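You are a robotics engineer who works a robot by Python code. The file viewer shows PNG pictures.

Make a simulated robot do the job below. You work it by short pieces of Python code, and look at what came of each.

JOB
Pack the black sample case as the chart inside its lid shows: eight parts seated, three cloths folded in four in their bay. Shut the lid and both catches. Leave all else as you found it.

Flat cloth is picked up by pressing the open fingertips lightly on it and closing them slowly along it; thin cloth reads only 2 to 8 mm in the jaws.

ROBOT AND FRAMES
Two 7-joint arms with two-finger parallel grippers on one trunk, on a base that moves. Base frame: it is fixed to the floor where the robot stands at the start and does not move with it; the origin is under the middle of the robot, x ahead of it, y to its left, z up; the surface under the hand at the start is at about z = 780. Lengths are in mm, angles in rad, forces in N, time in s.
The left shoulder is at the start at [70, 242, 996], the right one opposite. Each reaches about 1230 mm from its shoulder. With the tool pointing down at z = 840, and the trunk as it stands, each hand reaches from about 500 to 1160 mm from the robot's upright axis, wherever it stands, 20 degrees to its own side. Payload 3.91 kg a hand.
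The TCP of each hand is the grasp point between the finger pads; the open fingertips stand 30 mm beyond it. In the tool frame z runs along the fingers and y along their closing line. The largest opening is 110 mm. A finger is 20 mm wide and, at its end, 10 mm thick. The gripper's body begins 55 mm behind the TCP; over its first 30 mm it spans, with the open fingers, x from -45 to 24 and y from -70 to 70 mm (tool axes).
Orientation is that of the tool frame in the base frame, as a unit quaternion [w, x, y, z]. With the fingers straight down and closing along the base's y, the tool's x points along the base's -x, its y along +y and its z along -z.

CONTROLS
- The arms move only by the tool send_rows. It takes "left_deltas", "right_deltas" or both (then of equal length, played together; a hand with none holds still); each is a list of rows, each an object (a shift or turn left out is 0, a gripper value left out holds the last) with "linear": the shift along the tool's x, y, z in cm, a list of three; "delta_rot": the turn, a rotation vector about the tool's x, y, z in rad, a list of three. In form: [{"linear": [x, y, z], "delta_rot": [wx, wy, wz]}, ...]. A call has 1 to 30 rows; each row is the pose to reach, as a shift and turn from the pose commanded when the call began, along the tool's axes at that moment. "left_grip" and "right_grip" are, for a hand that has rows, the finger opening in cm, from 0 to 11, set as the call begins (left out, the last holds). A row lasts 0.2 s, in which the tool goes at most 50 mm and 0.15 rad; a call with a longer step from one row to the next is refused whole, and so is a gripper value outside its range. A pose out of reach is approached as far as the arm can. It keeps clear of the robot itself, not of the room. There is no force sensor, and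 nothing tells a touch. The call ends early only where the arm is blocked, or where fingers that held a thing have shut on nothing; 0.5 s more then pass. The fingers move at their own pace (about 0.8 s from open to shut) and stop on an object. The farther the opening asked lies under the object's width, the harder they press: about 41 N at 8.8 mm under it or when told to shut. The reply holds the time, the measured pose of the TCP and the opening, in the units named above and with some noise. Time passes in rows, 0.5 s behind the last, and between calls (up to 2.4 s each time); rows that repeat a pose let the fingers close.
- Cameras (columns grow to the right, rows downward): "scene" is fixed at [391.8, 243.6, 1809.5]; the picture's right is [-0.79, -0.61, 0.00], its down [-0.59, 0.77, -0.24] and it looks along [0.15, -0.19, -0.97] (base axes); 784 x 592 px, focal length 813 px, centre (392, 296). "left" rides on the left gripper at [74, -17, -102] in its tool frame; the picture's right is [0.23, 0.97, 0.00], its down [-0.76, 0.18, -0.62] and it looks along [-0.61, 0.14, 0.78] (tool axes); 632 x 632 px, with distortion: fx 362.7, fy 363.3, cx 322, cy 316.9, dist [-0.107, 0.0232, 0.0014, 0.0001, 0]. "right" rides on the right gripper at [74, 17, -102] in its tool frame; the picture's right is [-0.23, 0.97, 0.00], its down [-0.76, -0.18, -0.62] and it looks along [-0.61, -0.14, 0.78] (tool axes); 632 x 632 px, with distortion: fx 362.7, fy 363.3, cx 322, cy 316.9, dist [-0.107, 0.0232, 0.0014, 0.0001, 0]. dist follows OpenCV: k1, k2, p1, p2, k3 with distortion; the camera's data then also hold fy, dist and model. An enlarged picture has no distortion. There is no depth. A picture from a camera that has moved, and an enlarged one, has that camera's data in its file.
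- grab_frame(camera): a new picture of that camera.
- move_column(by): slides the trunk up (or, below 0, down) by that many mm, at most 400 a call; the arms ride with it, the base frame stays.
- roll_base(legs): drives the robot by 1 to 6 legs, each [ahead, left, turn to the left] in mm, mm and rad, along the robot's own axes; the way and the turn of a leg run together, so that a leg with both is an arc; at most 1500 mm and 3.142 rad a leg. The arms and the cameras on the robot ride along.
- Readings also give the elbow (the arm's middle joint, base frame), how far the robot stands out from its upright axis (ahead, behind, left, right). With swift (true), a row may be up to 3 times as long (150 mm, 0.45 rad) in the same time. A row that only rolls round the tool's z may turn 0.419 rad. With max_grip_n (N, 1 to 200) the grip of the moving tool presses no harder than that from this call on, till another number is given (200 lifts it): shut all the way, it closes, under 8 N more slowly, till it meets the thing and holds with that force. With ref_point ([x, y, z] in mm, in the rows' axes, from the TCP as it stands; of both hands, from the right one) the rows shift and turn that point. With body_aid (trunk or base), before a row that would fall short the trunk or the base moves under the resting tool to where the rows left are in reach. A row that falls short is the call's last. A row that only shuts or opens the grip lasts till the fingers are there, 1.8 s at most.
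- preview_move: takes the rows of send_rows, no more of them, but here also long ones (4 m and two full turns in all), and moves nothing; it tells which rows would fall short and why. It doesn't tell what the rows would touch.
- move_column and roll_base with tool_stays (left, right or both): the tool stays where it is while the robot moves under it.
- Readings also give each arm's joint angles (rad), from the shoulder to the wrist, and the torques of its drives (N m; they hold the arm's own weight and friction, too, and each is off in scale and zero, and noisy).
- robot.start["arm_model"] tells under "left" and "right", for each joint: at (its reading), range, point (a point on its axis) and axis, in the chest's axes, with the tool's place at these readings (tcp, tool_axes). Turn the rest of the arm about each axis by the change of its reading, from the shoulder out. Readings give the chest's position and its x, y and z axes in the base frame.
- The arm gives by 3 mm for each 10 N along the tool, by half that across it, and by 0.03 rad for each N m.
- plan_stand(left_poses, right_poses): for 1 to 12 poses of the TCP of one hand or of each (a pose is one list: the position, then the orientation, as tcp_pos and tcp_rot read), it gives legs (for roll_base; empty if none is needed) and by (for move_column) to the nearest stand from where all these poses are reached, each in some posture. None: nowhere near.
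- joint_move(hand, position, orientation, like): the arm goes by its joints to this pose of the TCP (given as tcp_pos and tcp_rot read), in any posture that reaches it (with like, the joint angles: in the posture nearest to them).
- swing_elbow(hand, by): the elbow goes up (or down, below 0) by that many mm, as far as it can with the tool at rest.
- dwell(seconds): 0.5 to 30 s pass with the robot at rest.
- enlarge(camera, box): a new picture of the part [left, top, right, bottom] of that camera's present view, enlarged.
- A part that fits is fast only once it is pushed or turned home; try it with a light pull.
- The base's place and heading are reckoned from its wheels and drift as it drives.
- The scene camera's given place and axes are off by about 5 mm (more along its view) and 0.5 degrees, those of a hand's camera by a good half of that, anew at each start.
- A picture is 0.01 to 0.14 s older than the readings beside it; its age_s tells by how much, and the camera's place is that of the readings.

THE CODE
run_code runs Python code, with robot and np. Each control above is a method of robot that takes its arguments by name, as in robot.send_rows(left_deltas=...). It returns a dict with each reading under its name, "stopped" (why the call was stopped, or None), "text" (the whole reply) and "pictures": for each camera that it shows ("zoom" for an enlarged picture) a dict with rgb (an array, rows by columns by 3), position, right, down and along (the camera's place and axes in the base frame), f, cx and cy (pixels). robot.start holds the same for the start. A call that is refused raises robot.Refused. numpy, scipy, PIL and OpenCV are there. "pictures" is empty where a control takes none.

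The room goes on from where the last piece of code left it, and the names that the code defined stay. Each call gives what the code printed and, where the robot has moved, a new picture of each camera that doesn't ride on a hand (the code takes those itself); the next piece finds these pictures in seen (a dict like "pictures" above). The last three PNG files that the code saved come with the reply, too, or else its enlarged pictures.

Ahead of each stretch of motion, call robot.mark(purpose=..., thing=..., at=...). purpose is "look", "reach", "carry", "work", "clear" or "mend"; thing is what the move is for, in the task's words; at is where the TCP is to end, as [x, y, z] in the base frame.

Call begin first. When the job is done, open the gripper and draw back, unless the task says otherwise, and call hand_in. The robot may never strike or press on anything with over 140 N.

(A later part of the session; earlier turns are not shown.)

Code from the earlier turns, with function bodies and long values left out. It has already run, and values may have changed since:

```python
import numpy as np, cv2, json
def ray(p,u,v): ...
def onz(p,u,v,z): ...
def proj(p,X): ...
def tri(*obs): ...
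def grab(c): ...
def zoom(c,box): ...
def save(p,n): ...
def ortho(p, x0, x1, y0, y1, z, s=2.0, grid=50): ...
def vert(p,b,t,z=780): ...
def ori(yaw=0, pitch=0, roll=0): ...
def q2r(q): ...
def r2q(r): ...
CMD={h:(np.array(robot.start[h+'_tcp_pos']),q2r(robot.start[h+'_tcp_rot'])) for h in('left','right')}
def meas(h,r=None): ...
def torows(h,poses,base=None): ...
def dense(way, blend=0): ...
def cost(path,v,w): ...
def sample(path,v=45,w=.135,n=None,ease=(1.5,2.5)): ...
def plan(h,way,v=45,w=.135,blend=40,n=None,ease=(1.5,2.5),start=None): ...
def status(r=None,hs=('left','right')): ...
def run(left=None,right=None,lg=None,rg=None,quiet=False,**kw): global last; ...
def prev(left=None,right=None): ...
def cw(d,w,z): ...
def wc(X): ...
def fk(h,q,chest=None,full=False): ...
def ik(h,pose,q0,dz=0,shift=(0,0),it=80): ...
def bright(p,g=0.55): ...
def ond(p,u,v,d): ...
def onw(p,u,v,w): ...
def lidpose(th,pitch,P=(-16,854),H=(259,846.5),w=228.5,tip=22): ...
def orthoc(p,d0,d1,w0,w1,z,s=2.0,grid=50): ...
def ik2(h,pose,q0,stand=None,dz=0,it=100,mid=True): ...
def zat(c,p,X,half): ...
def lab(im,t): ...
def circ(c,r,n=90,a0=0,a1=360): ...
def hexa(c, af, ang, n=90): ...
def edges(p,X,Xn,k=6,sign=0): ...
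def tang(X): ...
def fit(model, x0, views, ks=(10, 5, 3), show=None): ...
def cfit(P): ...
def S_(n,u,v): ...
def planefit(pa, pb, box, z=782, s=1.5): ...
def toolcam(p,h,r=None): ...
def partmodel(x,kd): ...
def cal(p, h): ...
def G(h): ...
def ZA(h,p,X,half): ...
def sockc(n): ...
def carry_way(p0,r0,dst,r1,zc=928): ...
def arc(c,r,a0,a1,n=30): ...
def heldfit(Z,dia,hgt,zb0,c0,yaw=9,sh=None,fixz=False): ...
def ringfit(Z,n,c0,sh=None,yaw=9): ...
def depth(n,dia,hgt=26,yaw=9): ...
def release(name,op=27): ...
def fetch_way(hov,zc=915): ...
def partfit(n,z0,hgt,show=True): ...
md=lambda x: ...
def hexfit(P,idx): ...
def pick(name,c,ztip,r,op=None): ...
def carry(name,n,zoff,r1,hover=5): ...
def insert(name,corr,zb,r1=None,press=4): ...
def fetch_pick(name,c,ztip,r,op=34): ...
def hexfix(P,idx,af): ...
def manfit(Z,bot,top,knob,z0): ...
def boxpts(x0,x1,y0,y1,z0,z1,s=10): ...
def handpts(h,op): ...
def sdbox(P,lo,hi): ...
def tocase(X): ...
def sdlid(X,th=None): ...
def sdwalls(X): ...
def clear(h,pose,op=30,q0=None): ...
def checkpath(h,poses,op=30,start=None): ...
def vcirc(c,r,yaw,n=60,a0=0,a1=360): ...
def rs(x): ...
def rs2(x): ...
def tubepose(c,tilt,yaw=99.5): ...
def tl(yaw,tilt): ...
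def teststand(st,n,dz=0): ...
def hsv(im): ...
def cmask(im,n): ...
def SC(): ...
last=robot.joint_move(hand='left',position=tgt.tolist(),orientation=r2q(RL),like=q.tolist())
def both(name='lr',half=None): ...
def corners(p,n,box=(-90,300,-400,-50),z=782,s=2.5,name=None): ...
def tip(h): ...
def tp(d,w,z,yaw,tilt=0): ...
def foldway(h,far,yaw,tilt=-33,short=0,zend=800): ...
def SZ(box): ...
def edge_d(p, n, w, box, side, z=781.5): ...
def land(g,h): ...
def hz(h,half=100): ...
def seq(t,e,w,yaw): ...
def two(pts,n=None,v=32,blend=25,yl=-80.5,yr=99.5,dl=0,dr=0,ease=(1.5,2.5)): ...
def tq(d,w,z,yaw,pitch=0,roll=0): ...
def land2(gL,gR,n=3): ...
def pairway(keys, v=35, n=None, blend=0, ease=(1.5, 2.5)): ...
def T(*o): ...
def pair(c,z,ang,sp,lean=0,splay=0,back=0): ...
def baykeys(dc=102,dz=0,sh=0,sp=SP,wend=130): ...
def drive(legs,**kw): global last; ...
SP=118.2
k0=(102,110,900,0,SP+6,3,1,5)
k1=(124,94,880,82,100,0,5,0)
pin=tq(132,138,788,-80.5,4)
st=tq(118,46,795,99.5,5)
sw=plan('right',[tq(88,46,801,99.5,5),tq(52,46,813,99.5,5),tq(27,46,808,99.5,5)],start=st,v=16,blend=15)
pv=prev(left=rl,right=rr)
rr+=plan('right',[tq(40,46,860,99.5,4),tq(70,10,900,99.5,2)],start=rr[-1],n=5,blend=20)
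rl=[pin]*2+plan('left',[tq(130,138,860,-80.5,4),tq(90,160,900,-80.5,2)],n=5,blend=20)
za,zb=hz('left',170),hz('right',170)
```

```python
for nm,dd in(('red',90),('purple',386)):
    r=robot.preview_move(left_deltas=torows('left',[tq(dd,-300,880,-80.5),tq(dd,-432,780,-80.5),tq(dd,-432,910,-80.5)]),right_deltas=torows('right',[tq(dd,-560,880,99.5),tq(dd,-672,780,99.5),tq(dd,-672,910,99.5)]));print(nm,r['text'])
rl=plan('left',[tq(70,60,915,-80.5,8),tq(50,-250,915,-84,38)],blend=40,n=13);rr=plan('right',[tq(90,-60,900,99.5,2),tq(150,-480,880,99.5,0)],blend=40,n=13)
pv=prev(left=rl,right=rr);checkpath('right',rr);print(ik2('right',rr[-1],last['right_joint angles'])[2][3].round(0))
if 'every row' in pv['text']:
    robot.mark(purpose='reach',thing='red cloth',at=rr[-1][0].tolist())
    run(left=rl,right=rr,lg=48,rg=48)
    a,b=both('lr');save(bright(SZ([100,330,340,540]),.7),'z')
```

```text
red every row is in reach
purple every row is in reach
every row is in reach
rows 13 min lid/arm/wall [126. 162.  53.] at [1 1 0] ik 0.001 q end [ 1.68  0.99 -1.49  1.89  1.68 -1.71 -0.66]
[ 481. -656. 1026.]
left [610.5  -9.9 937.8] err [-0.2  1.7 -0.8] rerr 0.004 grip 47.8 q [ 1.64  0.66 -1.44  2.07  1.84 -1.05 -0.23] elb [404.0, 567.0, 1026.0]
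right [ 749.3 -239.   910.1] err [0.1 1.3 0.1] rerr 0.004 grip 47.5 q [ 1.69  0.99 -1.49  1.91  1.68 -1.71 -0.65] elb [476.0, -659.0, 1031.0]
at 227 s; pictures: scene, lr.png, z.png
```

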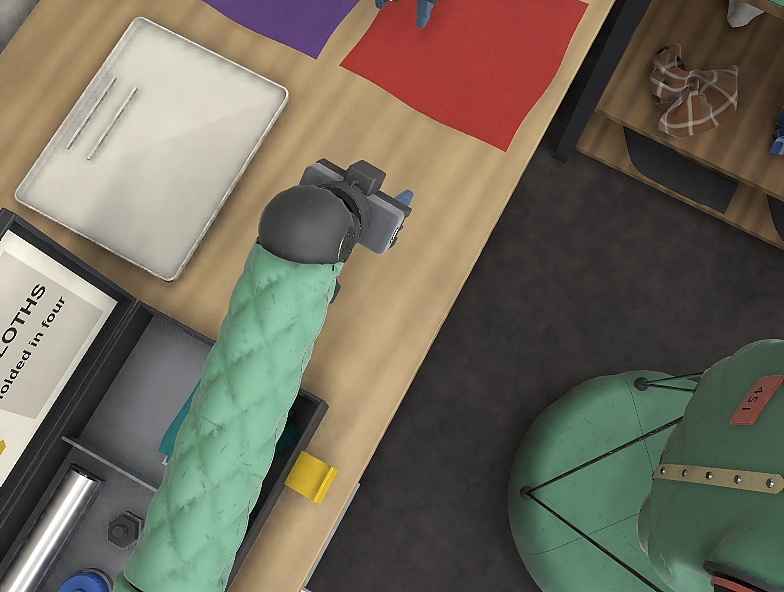

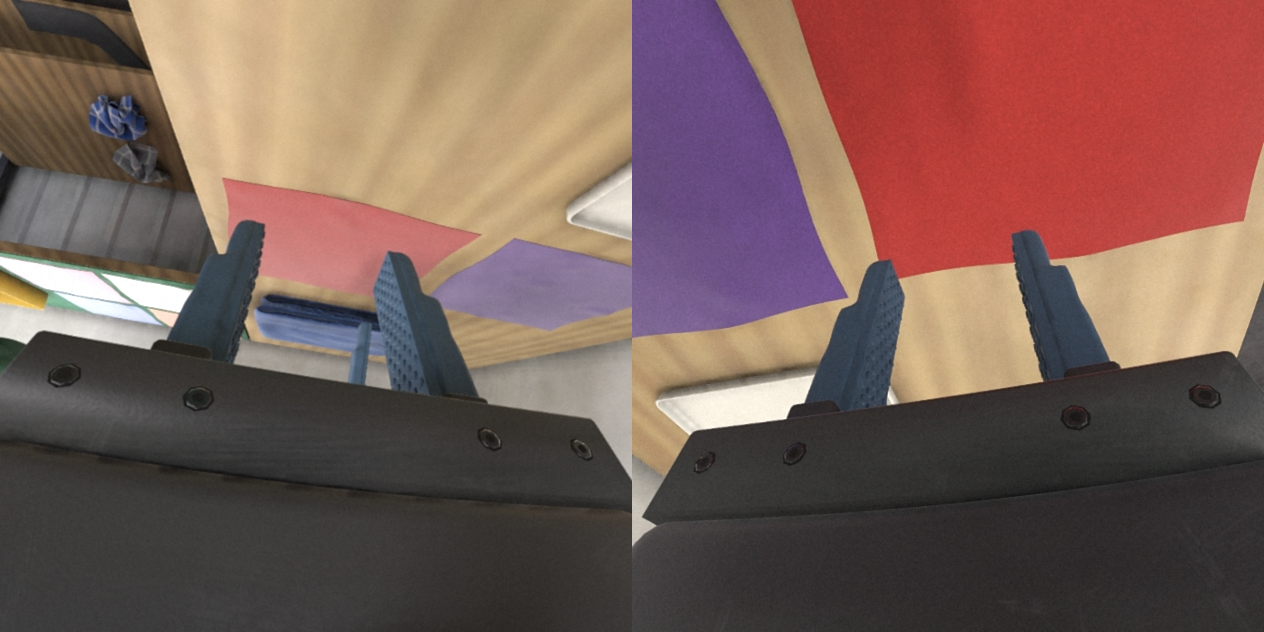

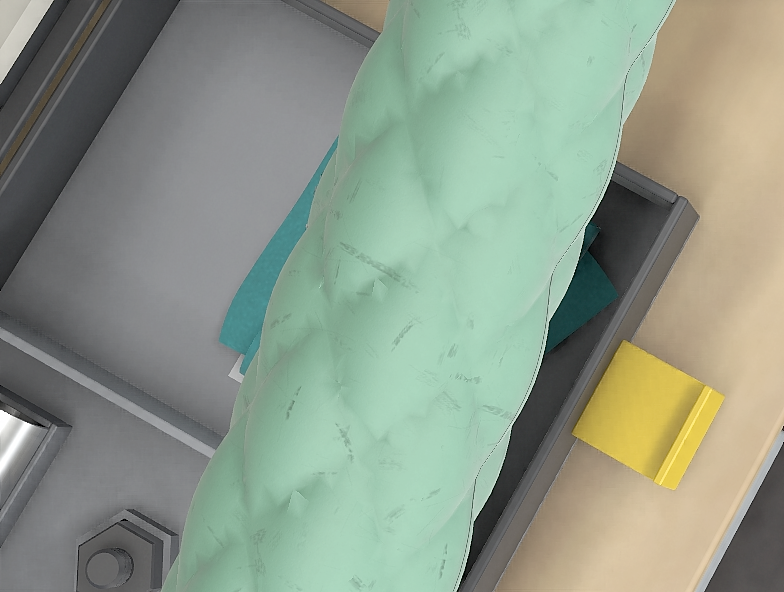

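```python
z=cal(zoom('left',[0,180,420,420]),'left');save(z['rgb'][::-1,::-1].copy(),'z')
print('towel',[wc(onz(a,u,v,781)).tolist() for u,v in((265,295),(380,315))],'yellow',[wc(onz(a,u,v,781)).tolist() for u,v in((47,293),(0,272))],'mat',[wc(onz(a,u,v,781)).tolist() for u,v in((196,283),(0,250))])
S=SC();print(corners(S,'red',box=(-90,300,-720,-380),name='o1'))
print('red L',wc(onz(a,222,178,781.5)),wc(onz(a,482,235,781.5)),'R',wc(onz(b,613,220,781.5)),'purple',wc(onz(b,215,297,781.5)))
```

```text
towel [[-14.4, -778.5, 781.0], [211.6, -780.1, 781.0]] yellow [[-656.2, -1125.4, 781.0], [-674.8, -959.7, 781.0]] mat [[-146.2, -776.3, 781.0], [-533.1, -772.3, 781.0]]
{'FL': array([ -41.8, -417.8]), 'FR': array([ -45.8, -676.6]), 'BL': array([ 219.4, -426.2]), 'BR': array([ 209.8, -549. ]), 'area': 0.748}
red L [ -44.7 -412.2  781.5] [ 218.6 -421.5  781.5] R [ -44.4 -413.8  781.5] purple [ 252.4 -413.7  781.5]
at 227 s; pictures: z.png, o1.png
```

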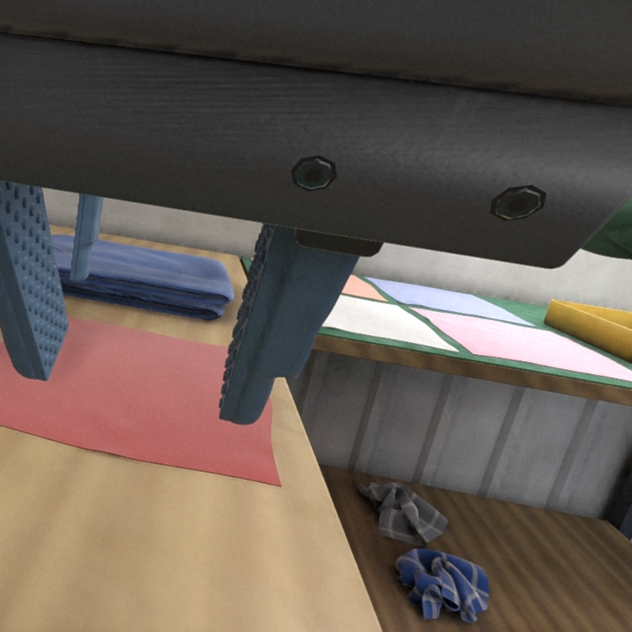

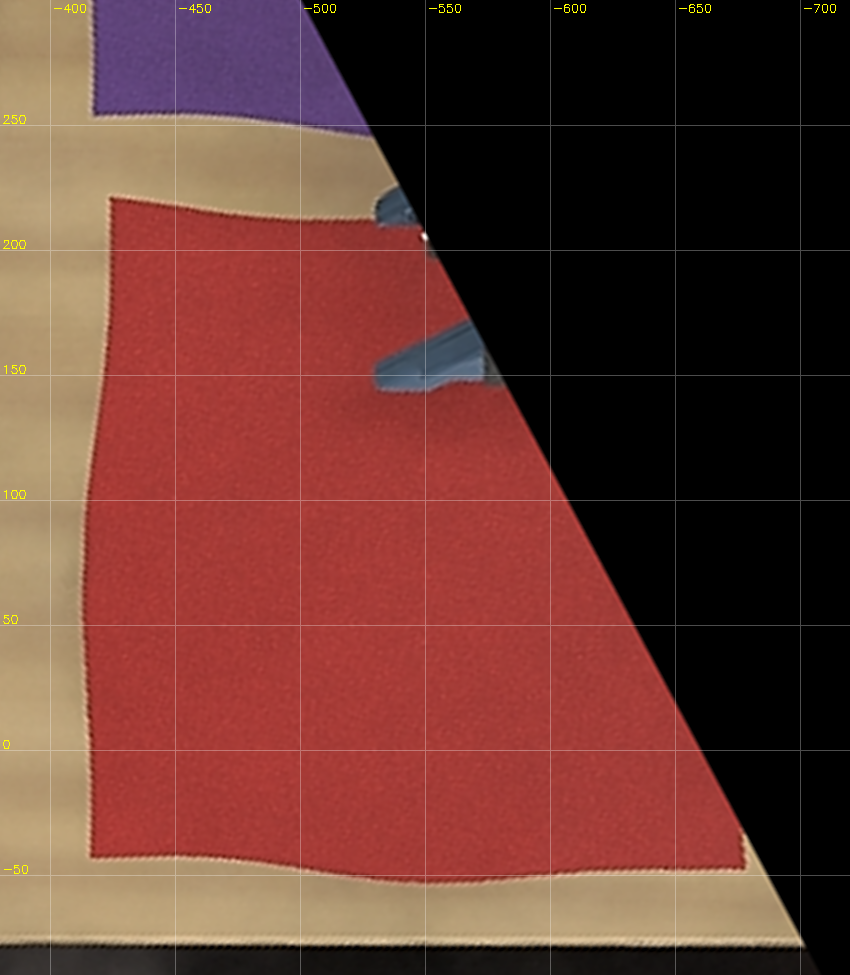

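```python
hl,hr=tq(87,-426,835,-80.5),tq(84,-654,835,99.5)
rl=plan('left',[hl],n=8);rr=plan('right',[hr],n=8);pv=prev(left=rl,right=rr)
if 'every row' in pv['text']:
    robot.mark(purpose='reach',thing='red cloth',at=hl[0].tolist())
    run(left=rl,right=rr)
    a,b=both('lr')
    save(np.hstack([orthoc(a,-80,250,-560,-370,781.5,2.5,20),orthoc(b,-80,250,-720,-530,781.5,2.5,20)]),'o2')
    print(corners(a,'red',box=(-80,250,-480,-370)),corners(b,'red',box=(-80,250,-720,-610)))
```

```text
every row is in reach
left [ 677.6 -196.   864. ] err [-0.5  1.4 -1. ] rerr 0.004 grip 47.8 q [ 1.81  0.08 -1.7   1.63  1.79 -1.45 -0.04] elb [531.0, 286.0, 1112.0]
right [ 712.8 -421.5  865.6] err [0.  1.3 0.6] rerr 0.004 grip 47.5 q [ 1.65  1.31 -1.51  1.98  1.63 -1.68 -0.9 ] elb [342.0, -761.0, 1005.0]
{'FL': array([ -44.2, -413.4]), 'FR': array([ -46.2, -479.8]), 'BL': array([ 215.4, -421.4]), 'BR': array([ 208.2, -479.8]), 'area': 0.214} {'FL': array([ -47.8, -610.2]), 'FR': array([ -46.6, -673. ]), 'BL': array([ 206.2, -610.2]), 'BR': array([ 214.2, -680.2]), 'area': 0.227}
at 229 s; pictures: scene, lr.png, o2.png
```

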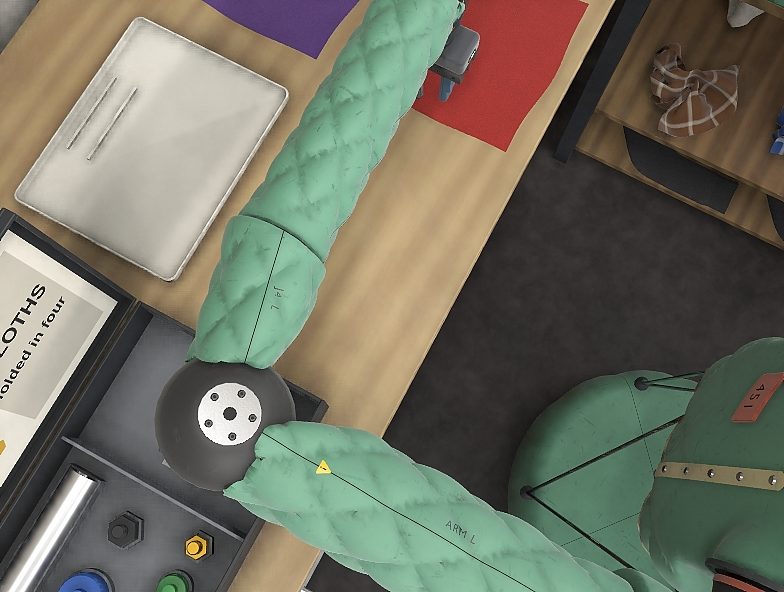

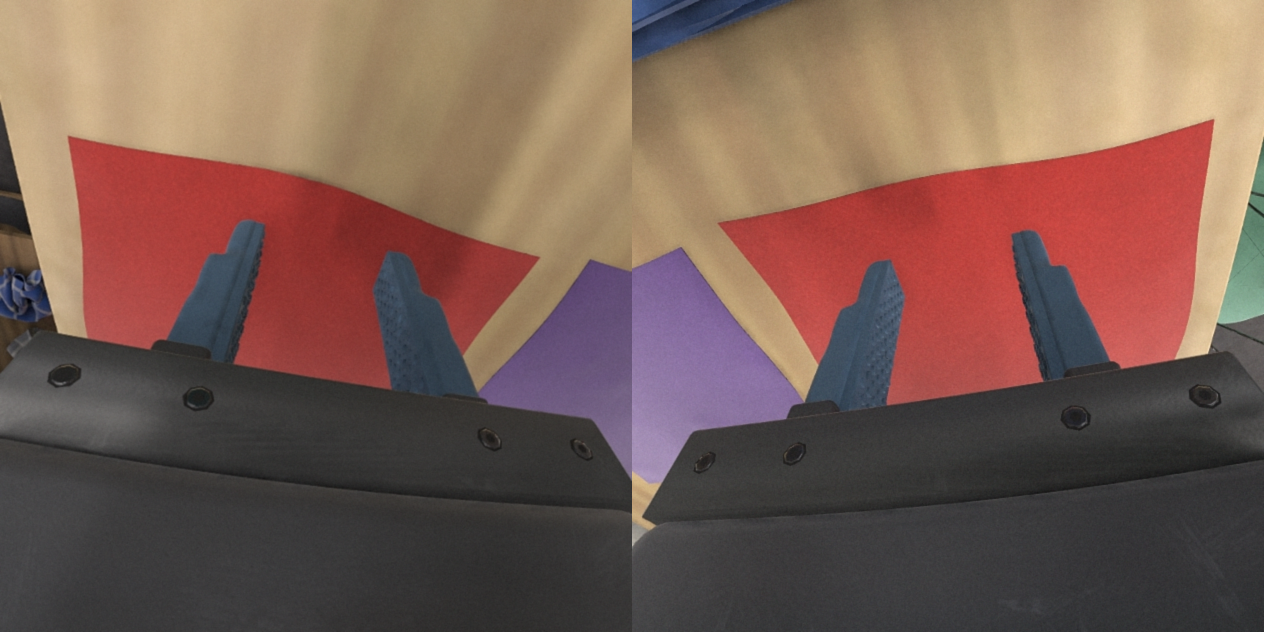

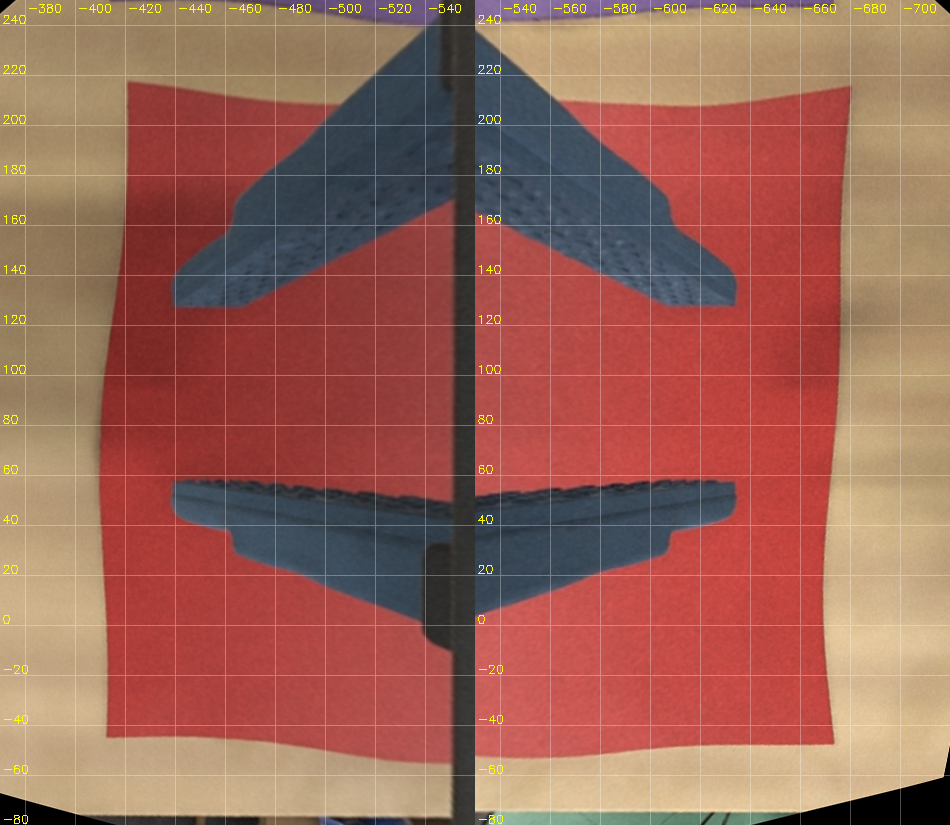

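```python
gL,gR=tq(86,-426,779.8,-80.5),tq(84,-659.5,779.4,99.5)
rl,rr=land2(gL,gR)
robot.mark(purpose='reach',thing='red cloth',at=gL[0].tolist())
run(left=rl,right=rr)
run(left=[gL],right=[gR],lg=0,rg=0,max_grip_n=35)
_=both('lr',200)
```

```text
left [ 677.4 -196.   811.3] err [0.3 1.6 1.5] rerr 0.003 grip 47.8 q [ 1.75  0.07 -1.74  1.64  1.74 -1.4  -0.03] elb [537.0, 284.0, 1084.0]
right [ 713.8 -427.1  811.8] err [0.1 1.1 2.4] rerr 0.004 grip 47.5 q [ 1.57  1.32 -1.53  1.98  1.58 -1.6  -0.91] elb [337.0, -764.0, 992.0]
left [ 677.4 -196.2  811.3] err [0.3 1.4 1.5] rerr 0.004 grip 2.0 q [ 1.75  0.07 -1.74  1.64  1.73 -1.4  -0.02] elb [537.0, 284.0, 1083.0]
right [ 714.  -426.9  811.8] err [0.3 1.3 2.4] rerr 0.005 grip 2.0 q [ 1.57  1.32 -1.53  1.98  1.58 -1.6  -0.92] elb [337.0, -764.0, 992.0]
at 232 s; pictures: scene, lr.png
```

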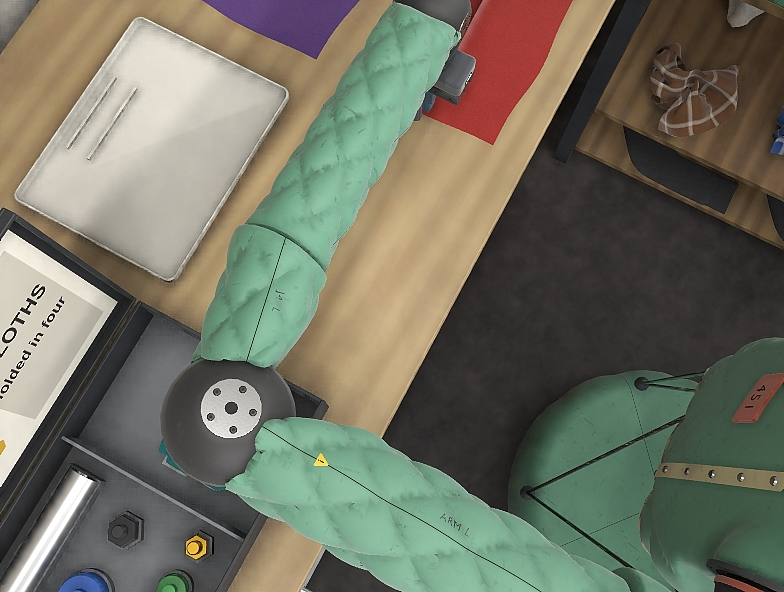

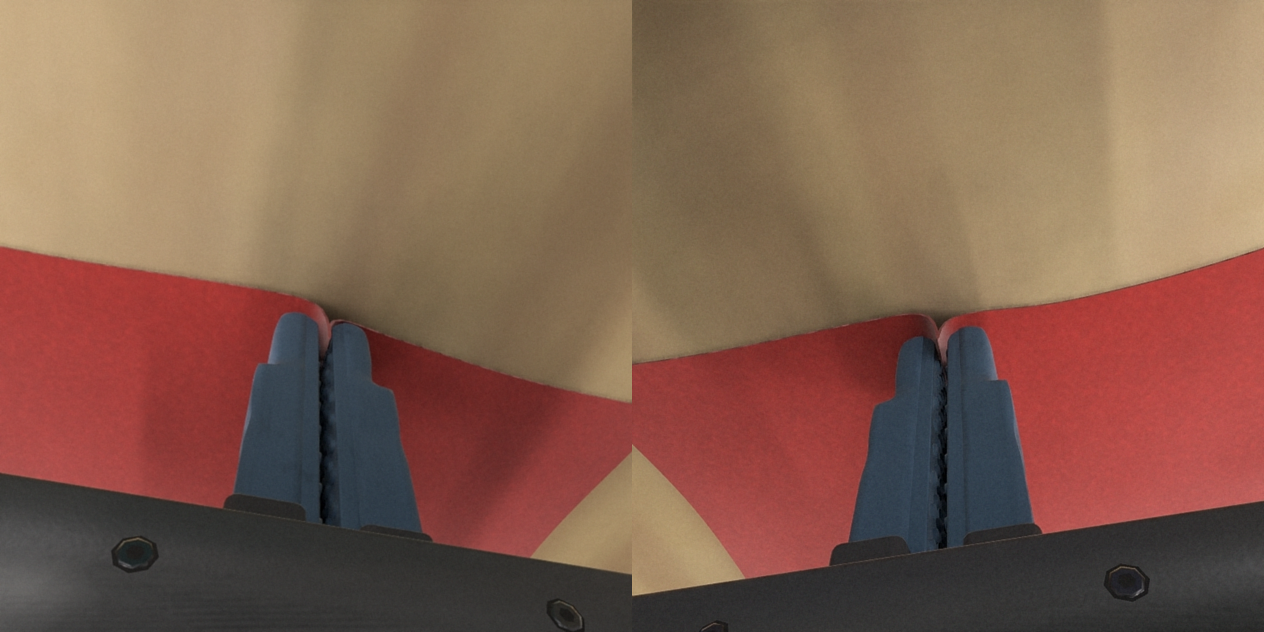

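```python
SP1=233.5
k0=(85,-542.75,781,89.5,SP1,0,0,0);k1=(85,-542.75,918,90,SP1,0,0,0);k2=(212,-205,912,90,SP1,5,0,0)
rl,rr=pairway([k0,k1,k2],v=36,blend=25);pv=prev(left=rl,right=rr);checkpath('left',rl,4)
if 'every row' in pv['text']:
    robot.mark(purpose='carry',thing='red cloth',at=rl[-1][0].tolist())
    run(left=rl,right=rr)
    _=both('lr',150)
```

```text
every row is in reach
rows 16 min lid/arm/wall [ 64.  81. 100.] at [15 15 15] ik 0.0 q end [ 1.86  0.62 -1.69  1.74  1.74 -1.53 -0.46]
left [743.4 156.9 941.3] err [ 0.3  1.  -0.6] rerr 0.009 grip 2.0 q [ 1.88  0.61 -1.69  1.75  1.74 -1.55 -0.44] elb [404.0, 543.0, 1125.0]
right [781.8 -73.5 942.1] err [0.2 0.9 0.2] rerr 0.006 grip 2.0 q [ 1.71  0.71 -1.47  1.78  1.63 -1.69 -0.49] elb [564.0, -533.0, 1054.0]
at 237 s; pictures: scene, lr.png
```

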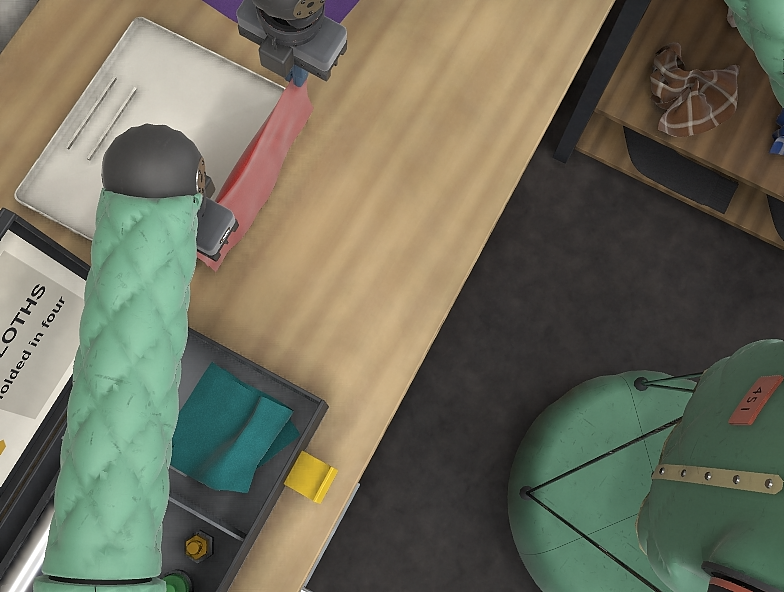

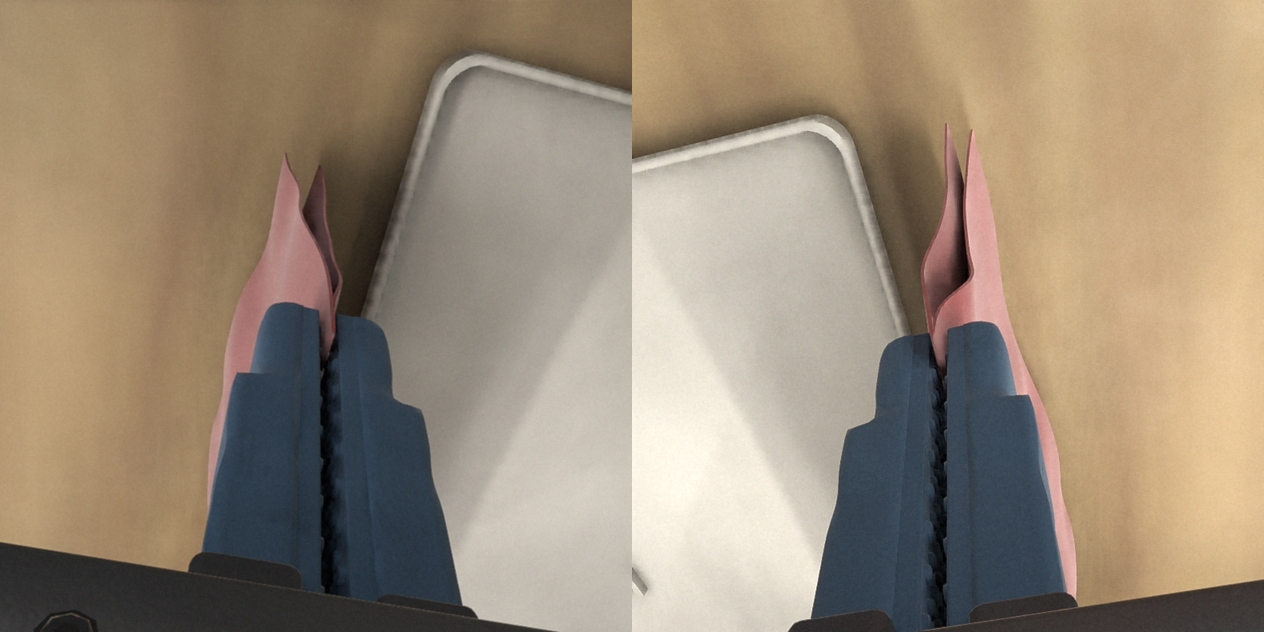

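```python
def layfirst(name):
    ks=[(212,-205,912,90,SP1,5,0,0),(198,-205,892,90,SP1,10,0,0),(142,-205,870,90,SP1,20,0,0),(78,-205,796,90,SP1,32,0,0)]
    rl,rr=pairway(ks,v=24,blend=20);pv=prev(left=rl,right=rr)
    if 'every row' not in pv['text']: return
    robot.mark(purpose='work',thing=name,at=rl[-1][0].tolist())
    run(left=rl,right=rr)
    _=both('lr0',190)
    robot.mark(purpose='clear',thing=name,at=cw(30,-88,870).tolist())
    run(left=[CMD['left']],right=[CMD['right']],lg=22,rg=22,quiet=True)
    rl,rr=pairway([ks[-1],(40,-205,801,90,SP1,28,0,0),(30,-205,845,90,SP1,12,0,0)],v=35,blend=15)
    run(left=rl,right=rr)
    a,b=both('lr');return a,b
a,b=layfirst('red cloth')
zs=SZ([190,100,490,340]);save(orthoc(zs,0,230,-370,-40,783,3,20),'o1')
```

```text
every row is in reach
left [597.6 132.5 821. ] err [-0.2  0.9 -0.4] rerr 0.007 grip 2.0 q [ 1.81  0.73 -1.84  2.31  1.06 -1.4   0.1 ] elb [370.0, 591.0, 1083.0]
right [636.3 -97.9 821.7] err [-0.1  0.8  0.3] rerr 0.002 grip 2.0 q [ 1.59  0.89 -1.59  2.35  1.   -1.5  -0.09] elb [515.0, -615.0, 995.0]
left [559.8 126.6 874.7] err [-0.2  1.4  0.4] rerr 0.002 grip 22.0 q [ 1.87  0.74 -1.73  2.26  1.55 -1.45 -0.05] elb [358.1, 594.0, 1111.0]
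right [ 598.9 -103.9  873.6] err [ 0.4  1.2 -0.7] rerr 0.005 grip 22.0 q [ 1.66  0.88 -1.51  2.29  1.49 -1.6  -0.17] elb [518.0, -610.0, 1029.0]
at 242 s; pictures: scene, lr0.png, lr.png, o1.png
```

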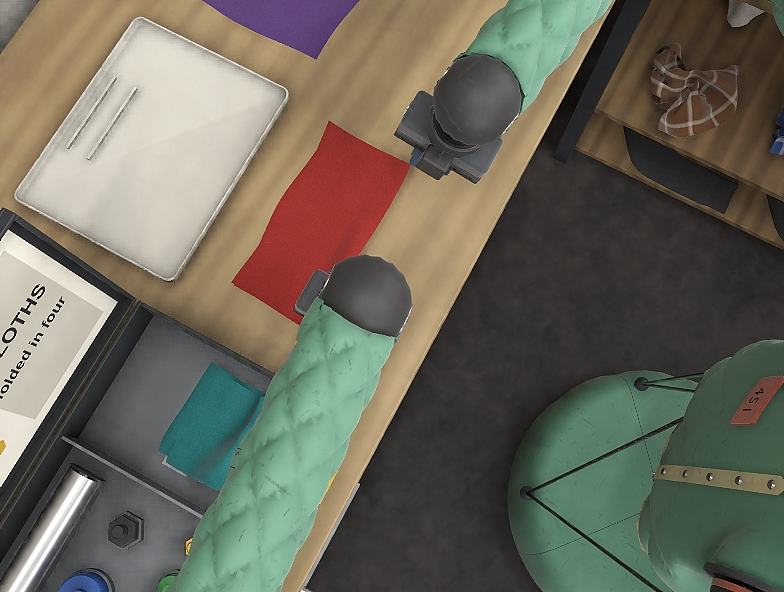

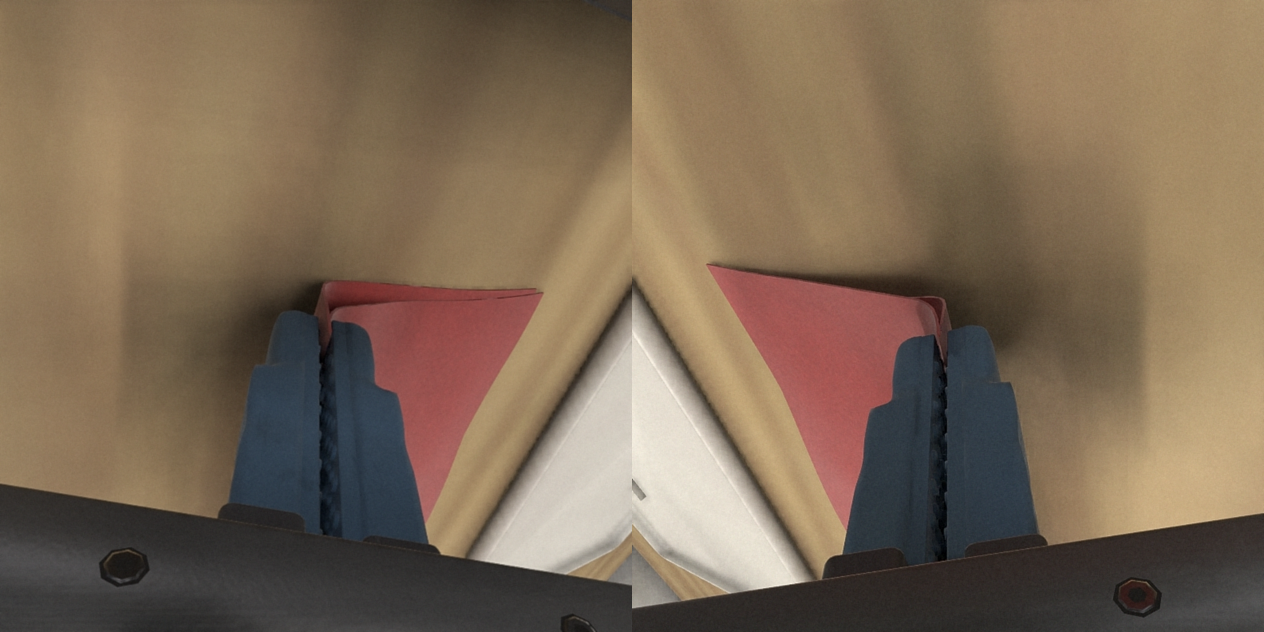

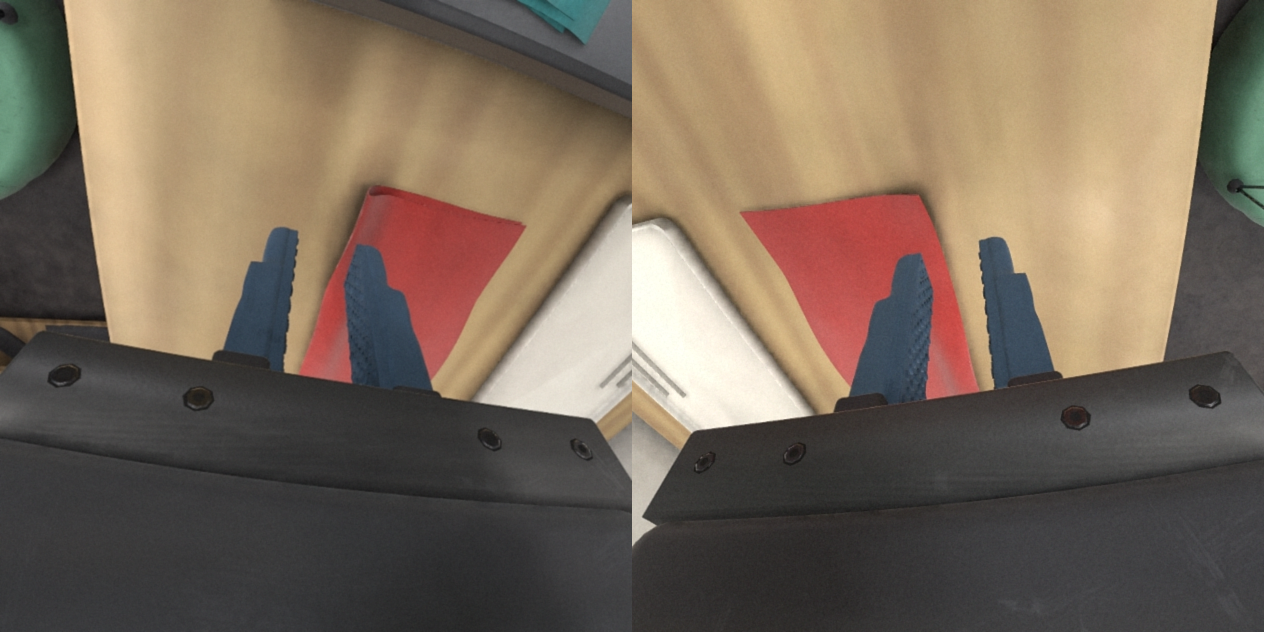

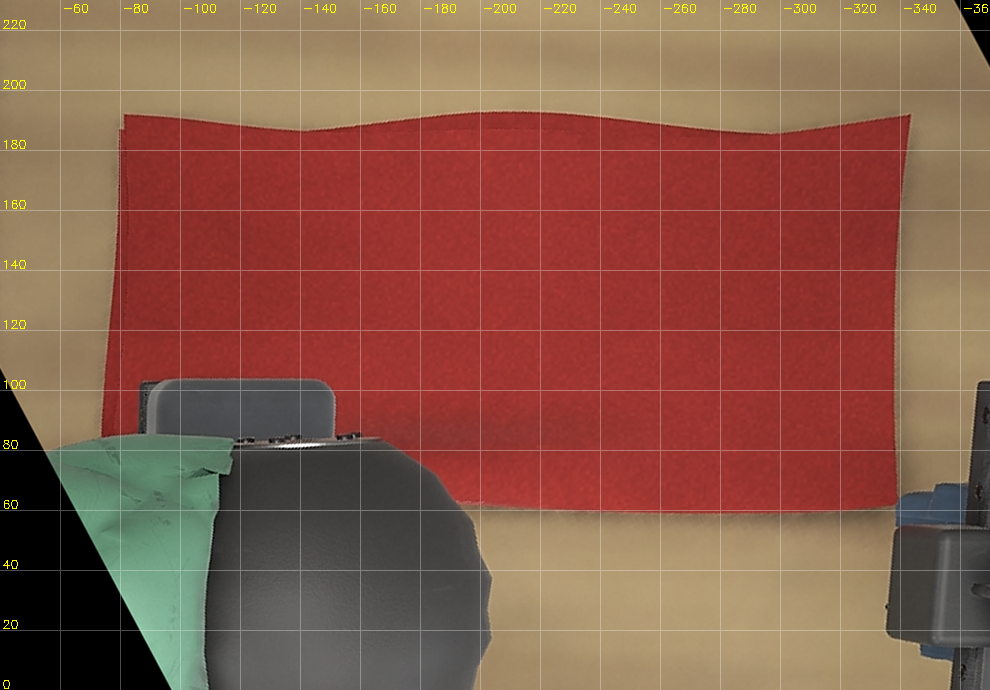

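```python
import inspect
status()
```

```text
left [559.8 126.6 874.7] err [-0.2  1.4  0.4] rerr 0.002 grip 22.0 q [ 1.87  0.74 -1.73  2.26  1.55 -1.45 -0.05] elb [358.1, 594.0, 1111.0]
right [ 598.9 -103.9  873.6] err [ 0.4  1.2 -0.7] rerr 0.005 grip 22.0 q [ 1.66  0.88 -1.51  2.29  1.49 -1.6  -0.17] elb [518.0, -610.0, 1029.0]
at 242 s; pictures: none, as the robot has not moved
```

```python
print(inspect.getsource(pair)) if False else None
import dis
print(SP,SP1)
print(pair((100,-200),900,0,118,0,1,5))
a,b=both('lr')
s=SC()
save(s,'sc')
save(orthoc(s,-60,560,-720,200,783,1.3),'o')
```

```text
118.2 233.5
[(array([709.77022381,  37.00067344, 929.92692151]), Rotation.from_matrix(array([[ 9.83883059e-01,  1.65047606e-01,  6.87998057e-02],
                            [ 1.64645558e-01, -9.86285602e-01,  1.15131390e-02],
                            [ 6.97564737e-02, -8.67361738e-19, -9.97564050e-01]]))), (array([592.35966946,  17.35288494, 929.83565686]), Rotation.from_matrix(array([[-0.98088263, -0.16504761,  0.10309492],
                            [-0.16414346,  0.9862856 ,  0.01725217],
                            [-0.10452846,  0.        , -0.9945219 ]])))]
at 242 s; pictures: lr.png, sc.png, o.png
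```

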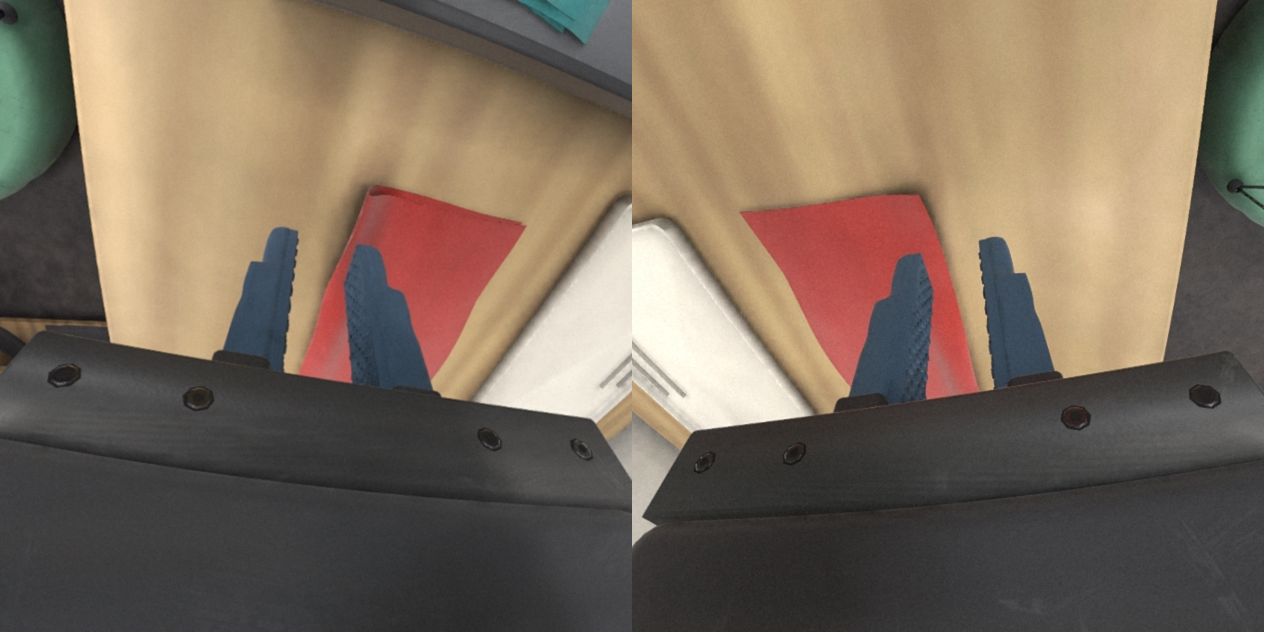

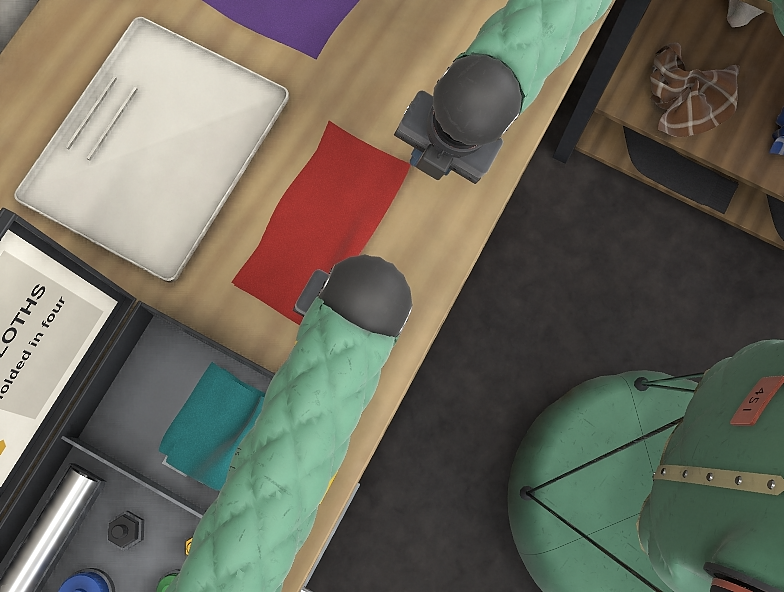

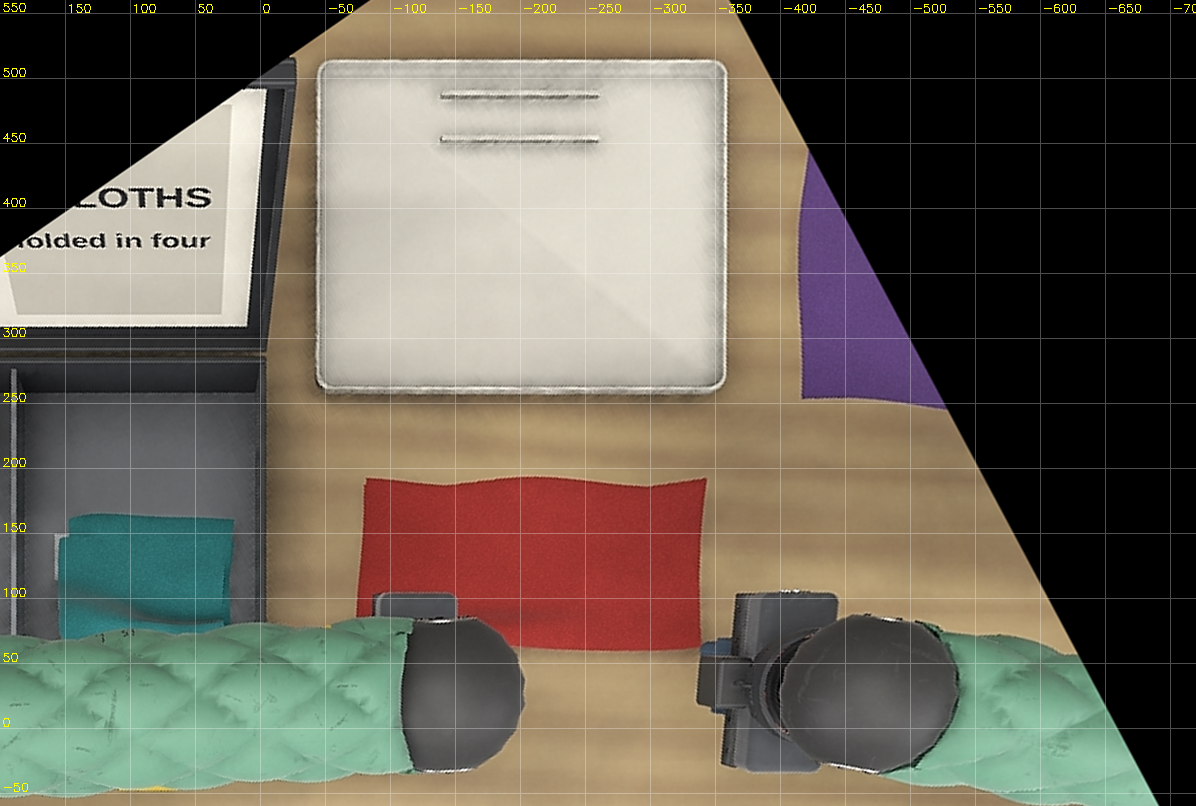

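```python
c=proj(s,cw(185,-208,782));print(c)
z=SZ([int(c[0]-66),int(c[1]-60),int(c[0]+66),int(c[1]+60)])
o=orthoc(z,150,215,-290,-130,781.5,7,10)
save(z,'z');
g=o.astype(float); r=g[...,0]
save(np.clip((g-[100,0,0])*[2.5,2,2],0,255).astype(np.uint8),'o')
```

```text
[283.89027369 204.46369623]
at 242 s; pictures: z.png, o.png
```

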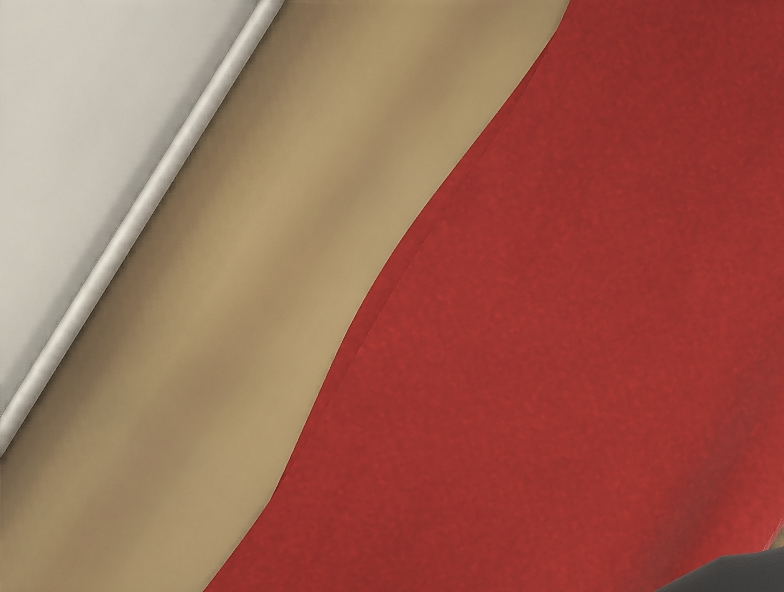

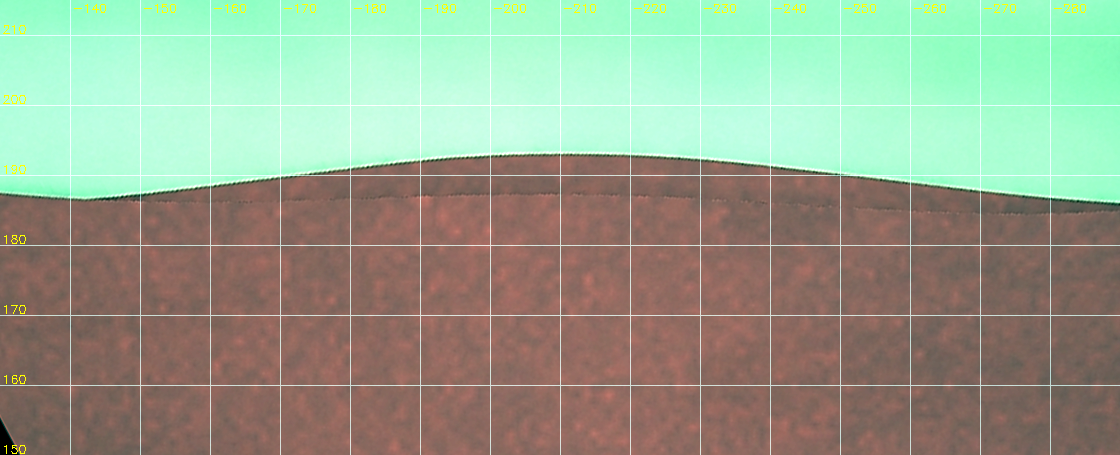

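```python
ks=[(30,-205,845,90,SP1,12,0,0),(90,-205,845,42,165,4,1,0),(137.5,-205,802,0,111,0,2,0)]
print([ (wc(p[0]+p[1].apply([0,0,30])).round(1)) for p in pair(ks[0][:2],*ks[0][2:])], tip('left'),tip('right'))
rl,rr=pairway(ks,v=40,blend=40);print(len(rl))
pv=prev(left=rl,right=rr)
if 'every row' in pv['text']:
    robot.mark(purpose='reach',thing='red cloth',at=rl[-1][0].tolist())
    run(left=rl,right=rr,lg=48,rg=48,max_grip_n=200)
    a,b=both('lr',130)
    print(tip('left'),tip('right'))
```

```text
[array([ 30. , -88.3, 845. ]), array([  30. , -321.8,  845. ])] [ 30.  -88.3 845. ] [  30.  -321.8  845. ]
14
every row is in reach
left [747.4  39.6 831.5] err [ 0.2  1.4 -0.5] rerr 0.004 grip 48.0 q [ 1.72  0.42 -1.68  1.68  1.72 -1.51 -1.9 ] elb [477.0, 463.0, 1058.0]
right [636.4  20.9 831.4] err [ 0.7  1.4 -0.6] rerr 0.004 grip 48.0 q [ 1.62  0.6  -1.55  2.03  1.59 -1.59  1.42] elb [591.0, -481.0, 1013.0]
[ 193. -205.  802.] [  82. -205.  802.]
at 246 s; pictures: scene, lr.png
```

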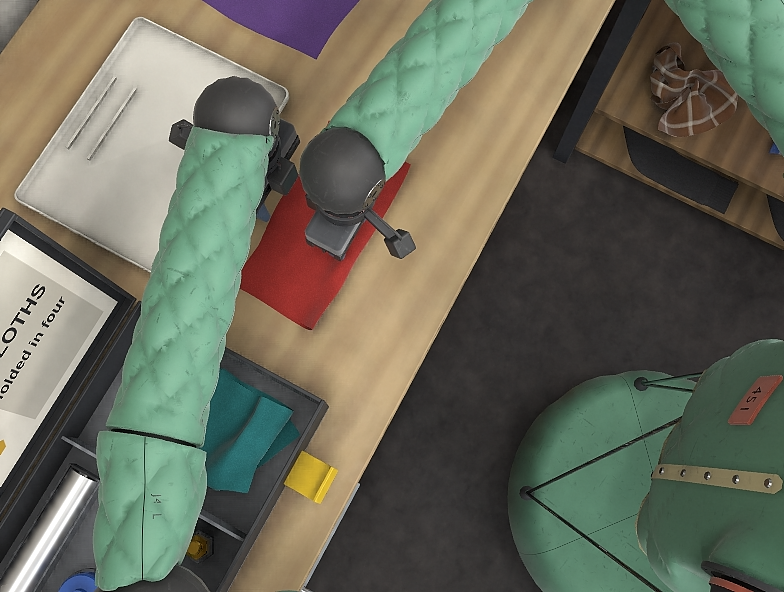

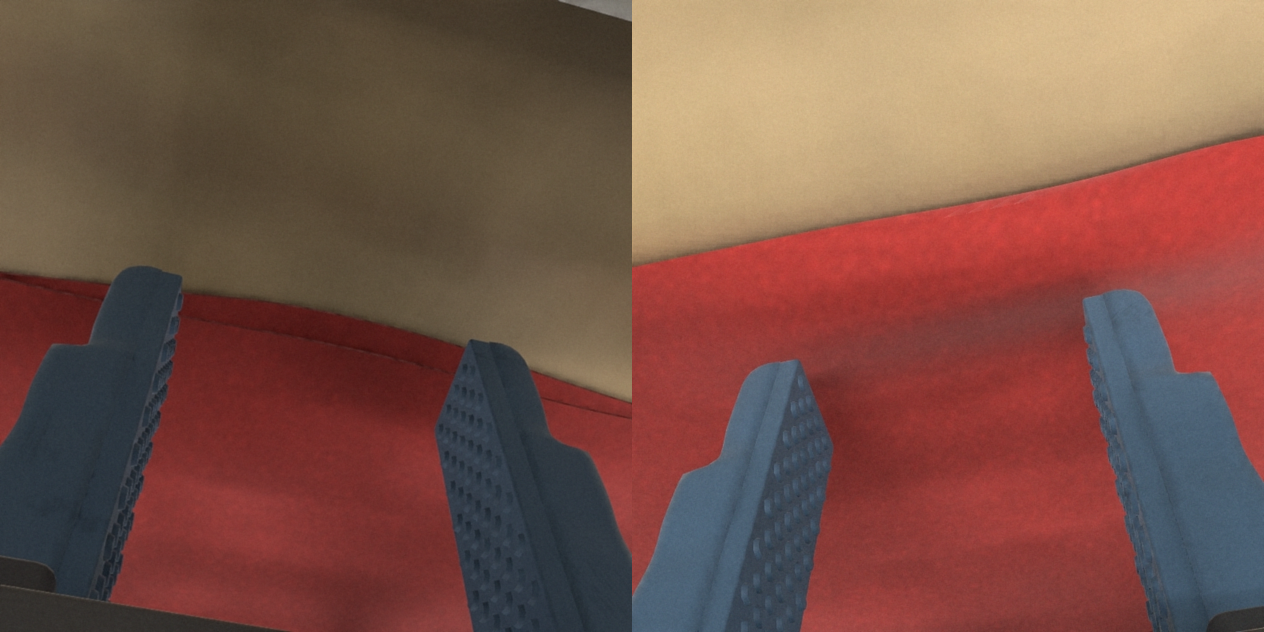

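```python
za=hz('left',130);zb=hz('right',130)
o1=orthoc(za,160,215,-260,-150,781.5,8,10);o2=orthoc(zb,40,110,-260,-150,783,8,10)
save(np.vstack([bright(o1) if False else np.clip(o1.astype(float)*1.7,0,255).astype(np.uint8),o2]),'o')
s=SC();c=proj(s,cw(85,90,790));z=SZ([int(c[0]-110),int(c[1]-90),int(c[0]+110),int(c[1]+90)])
save(orthoc(z,-10,200,-10,200,788,4,25),'t')
```

```text
at 246 s; pictures: o.png, t.png
```

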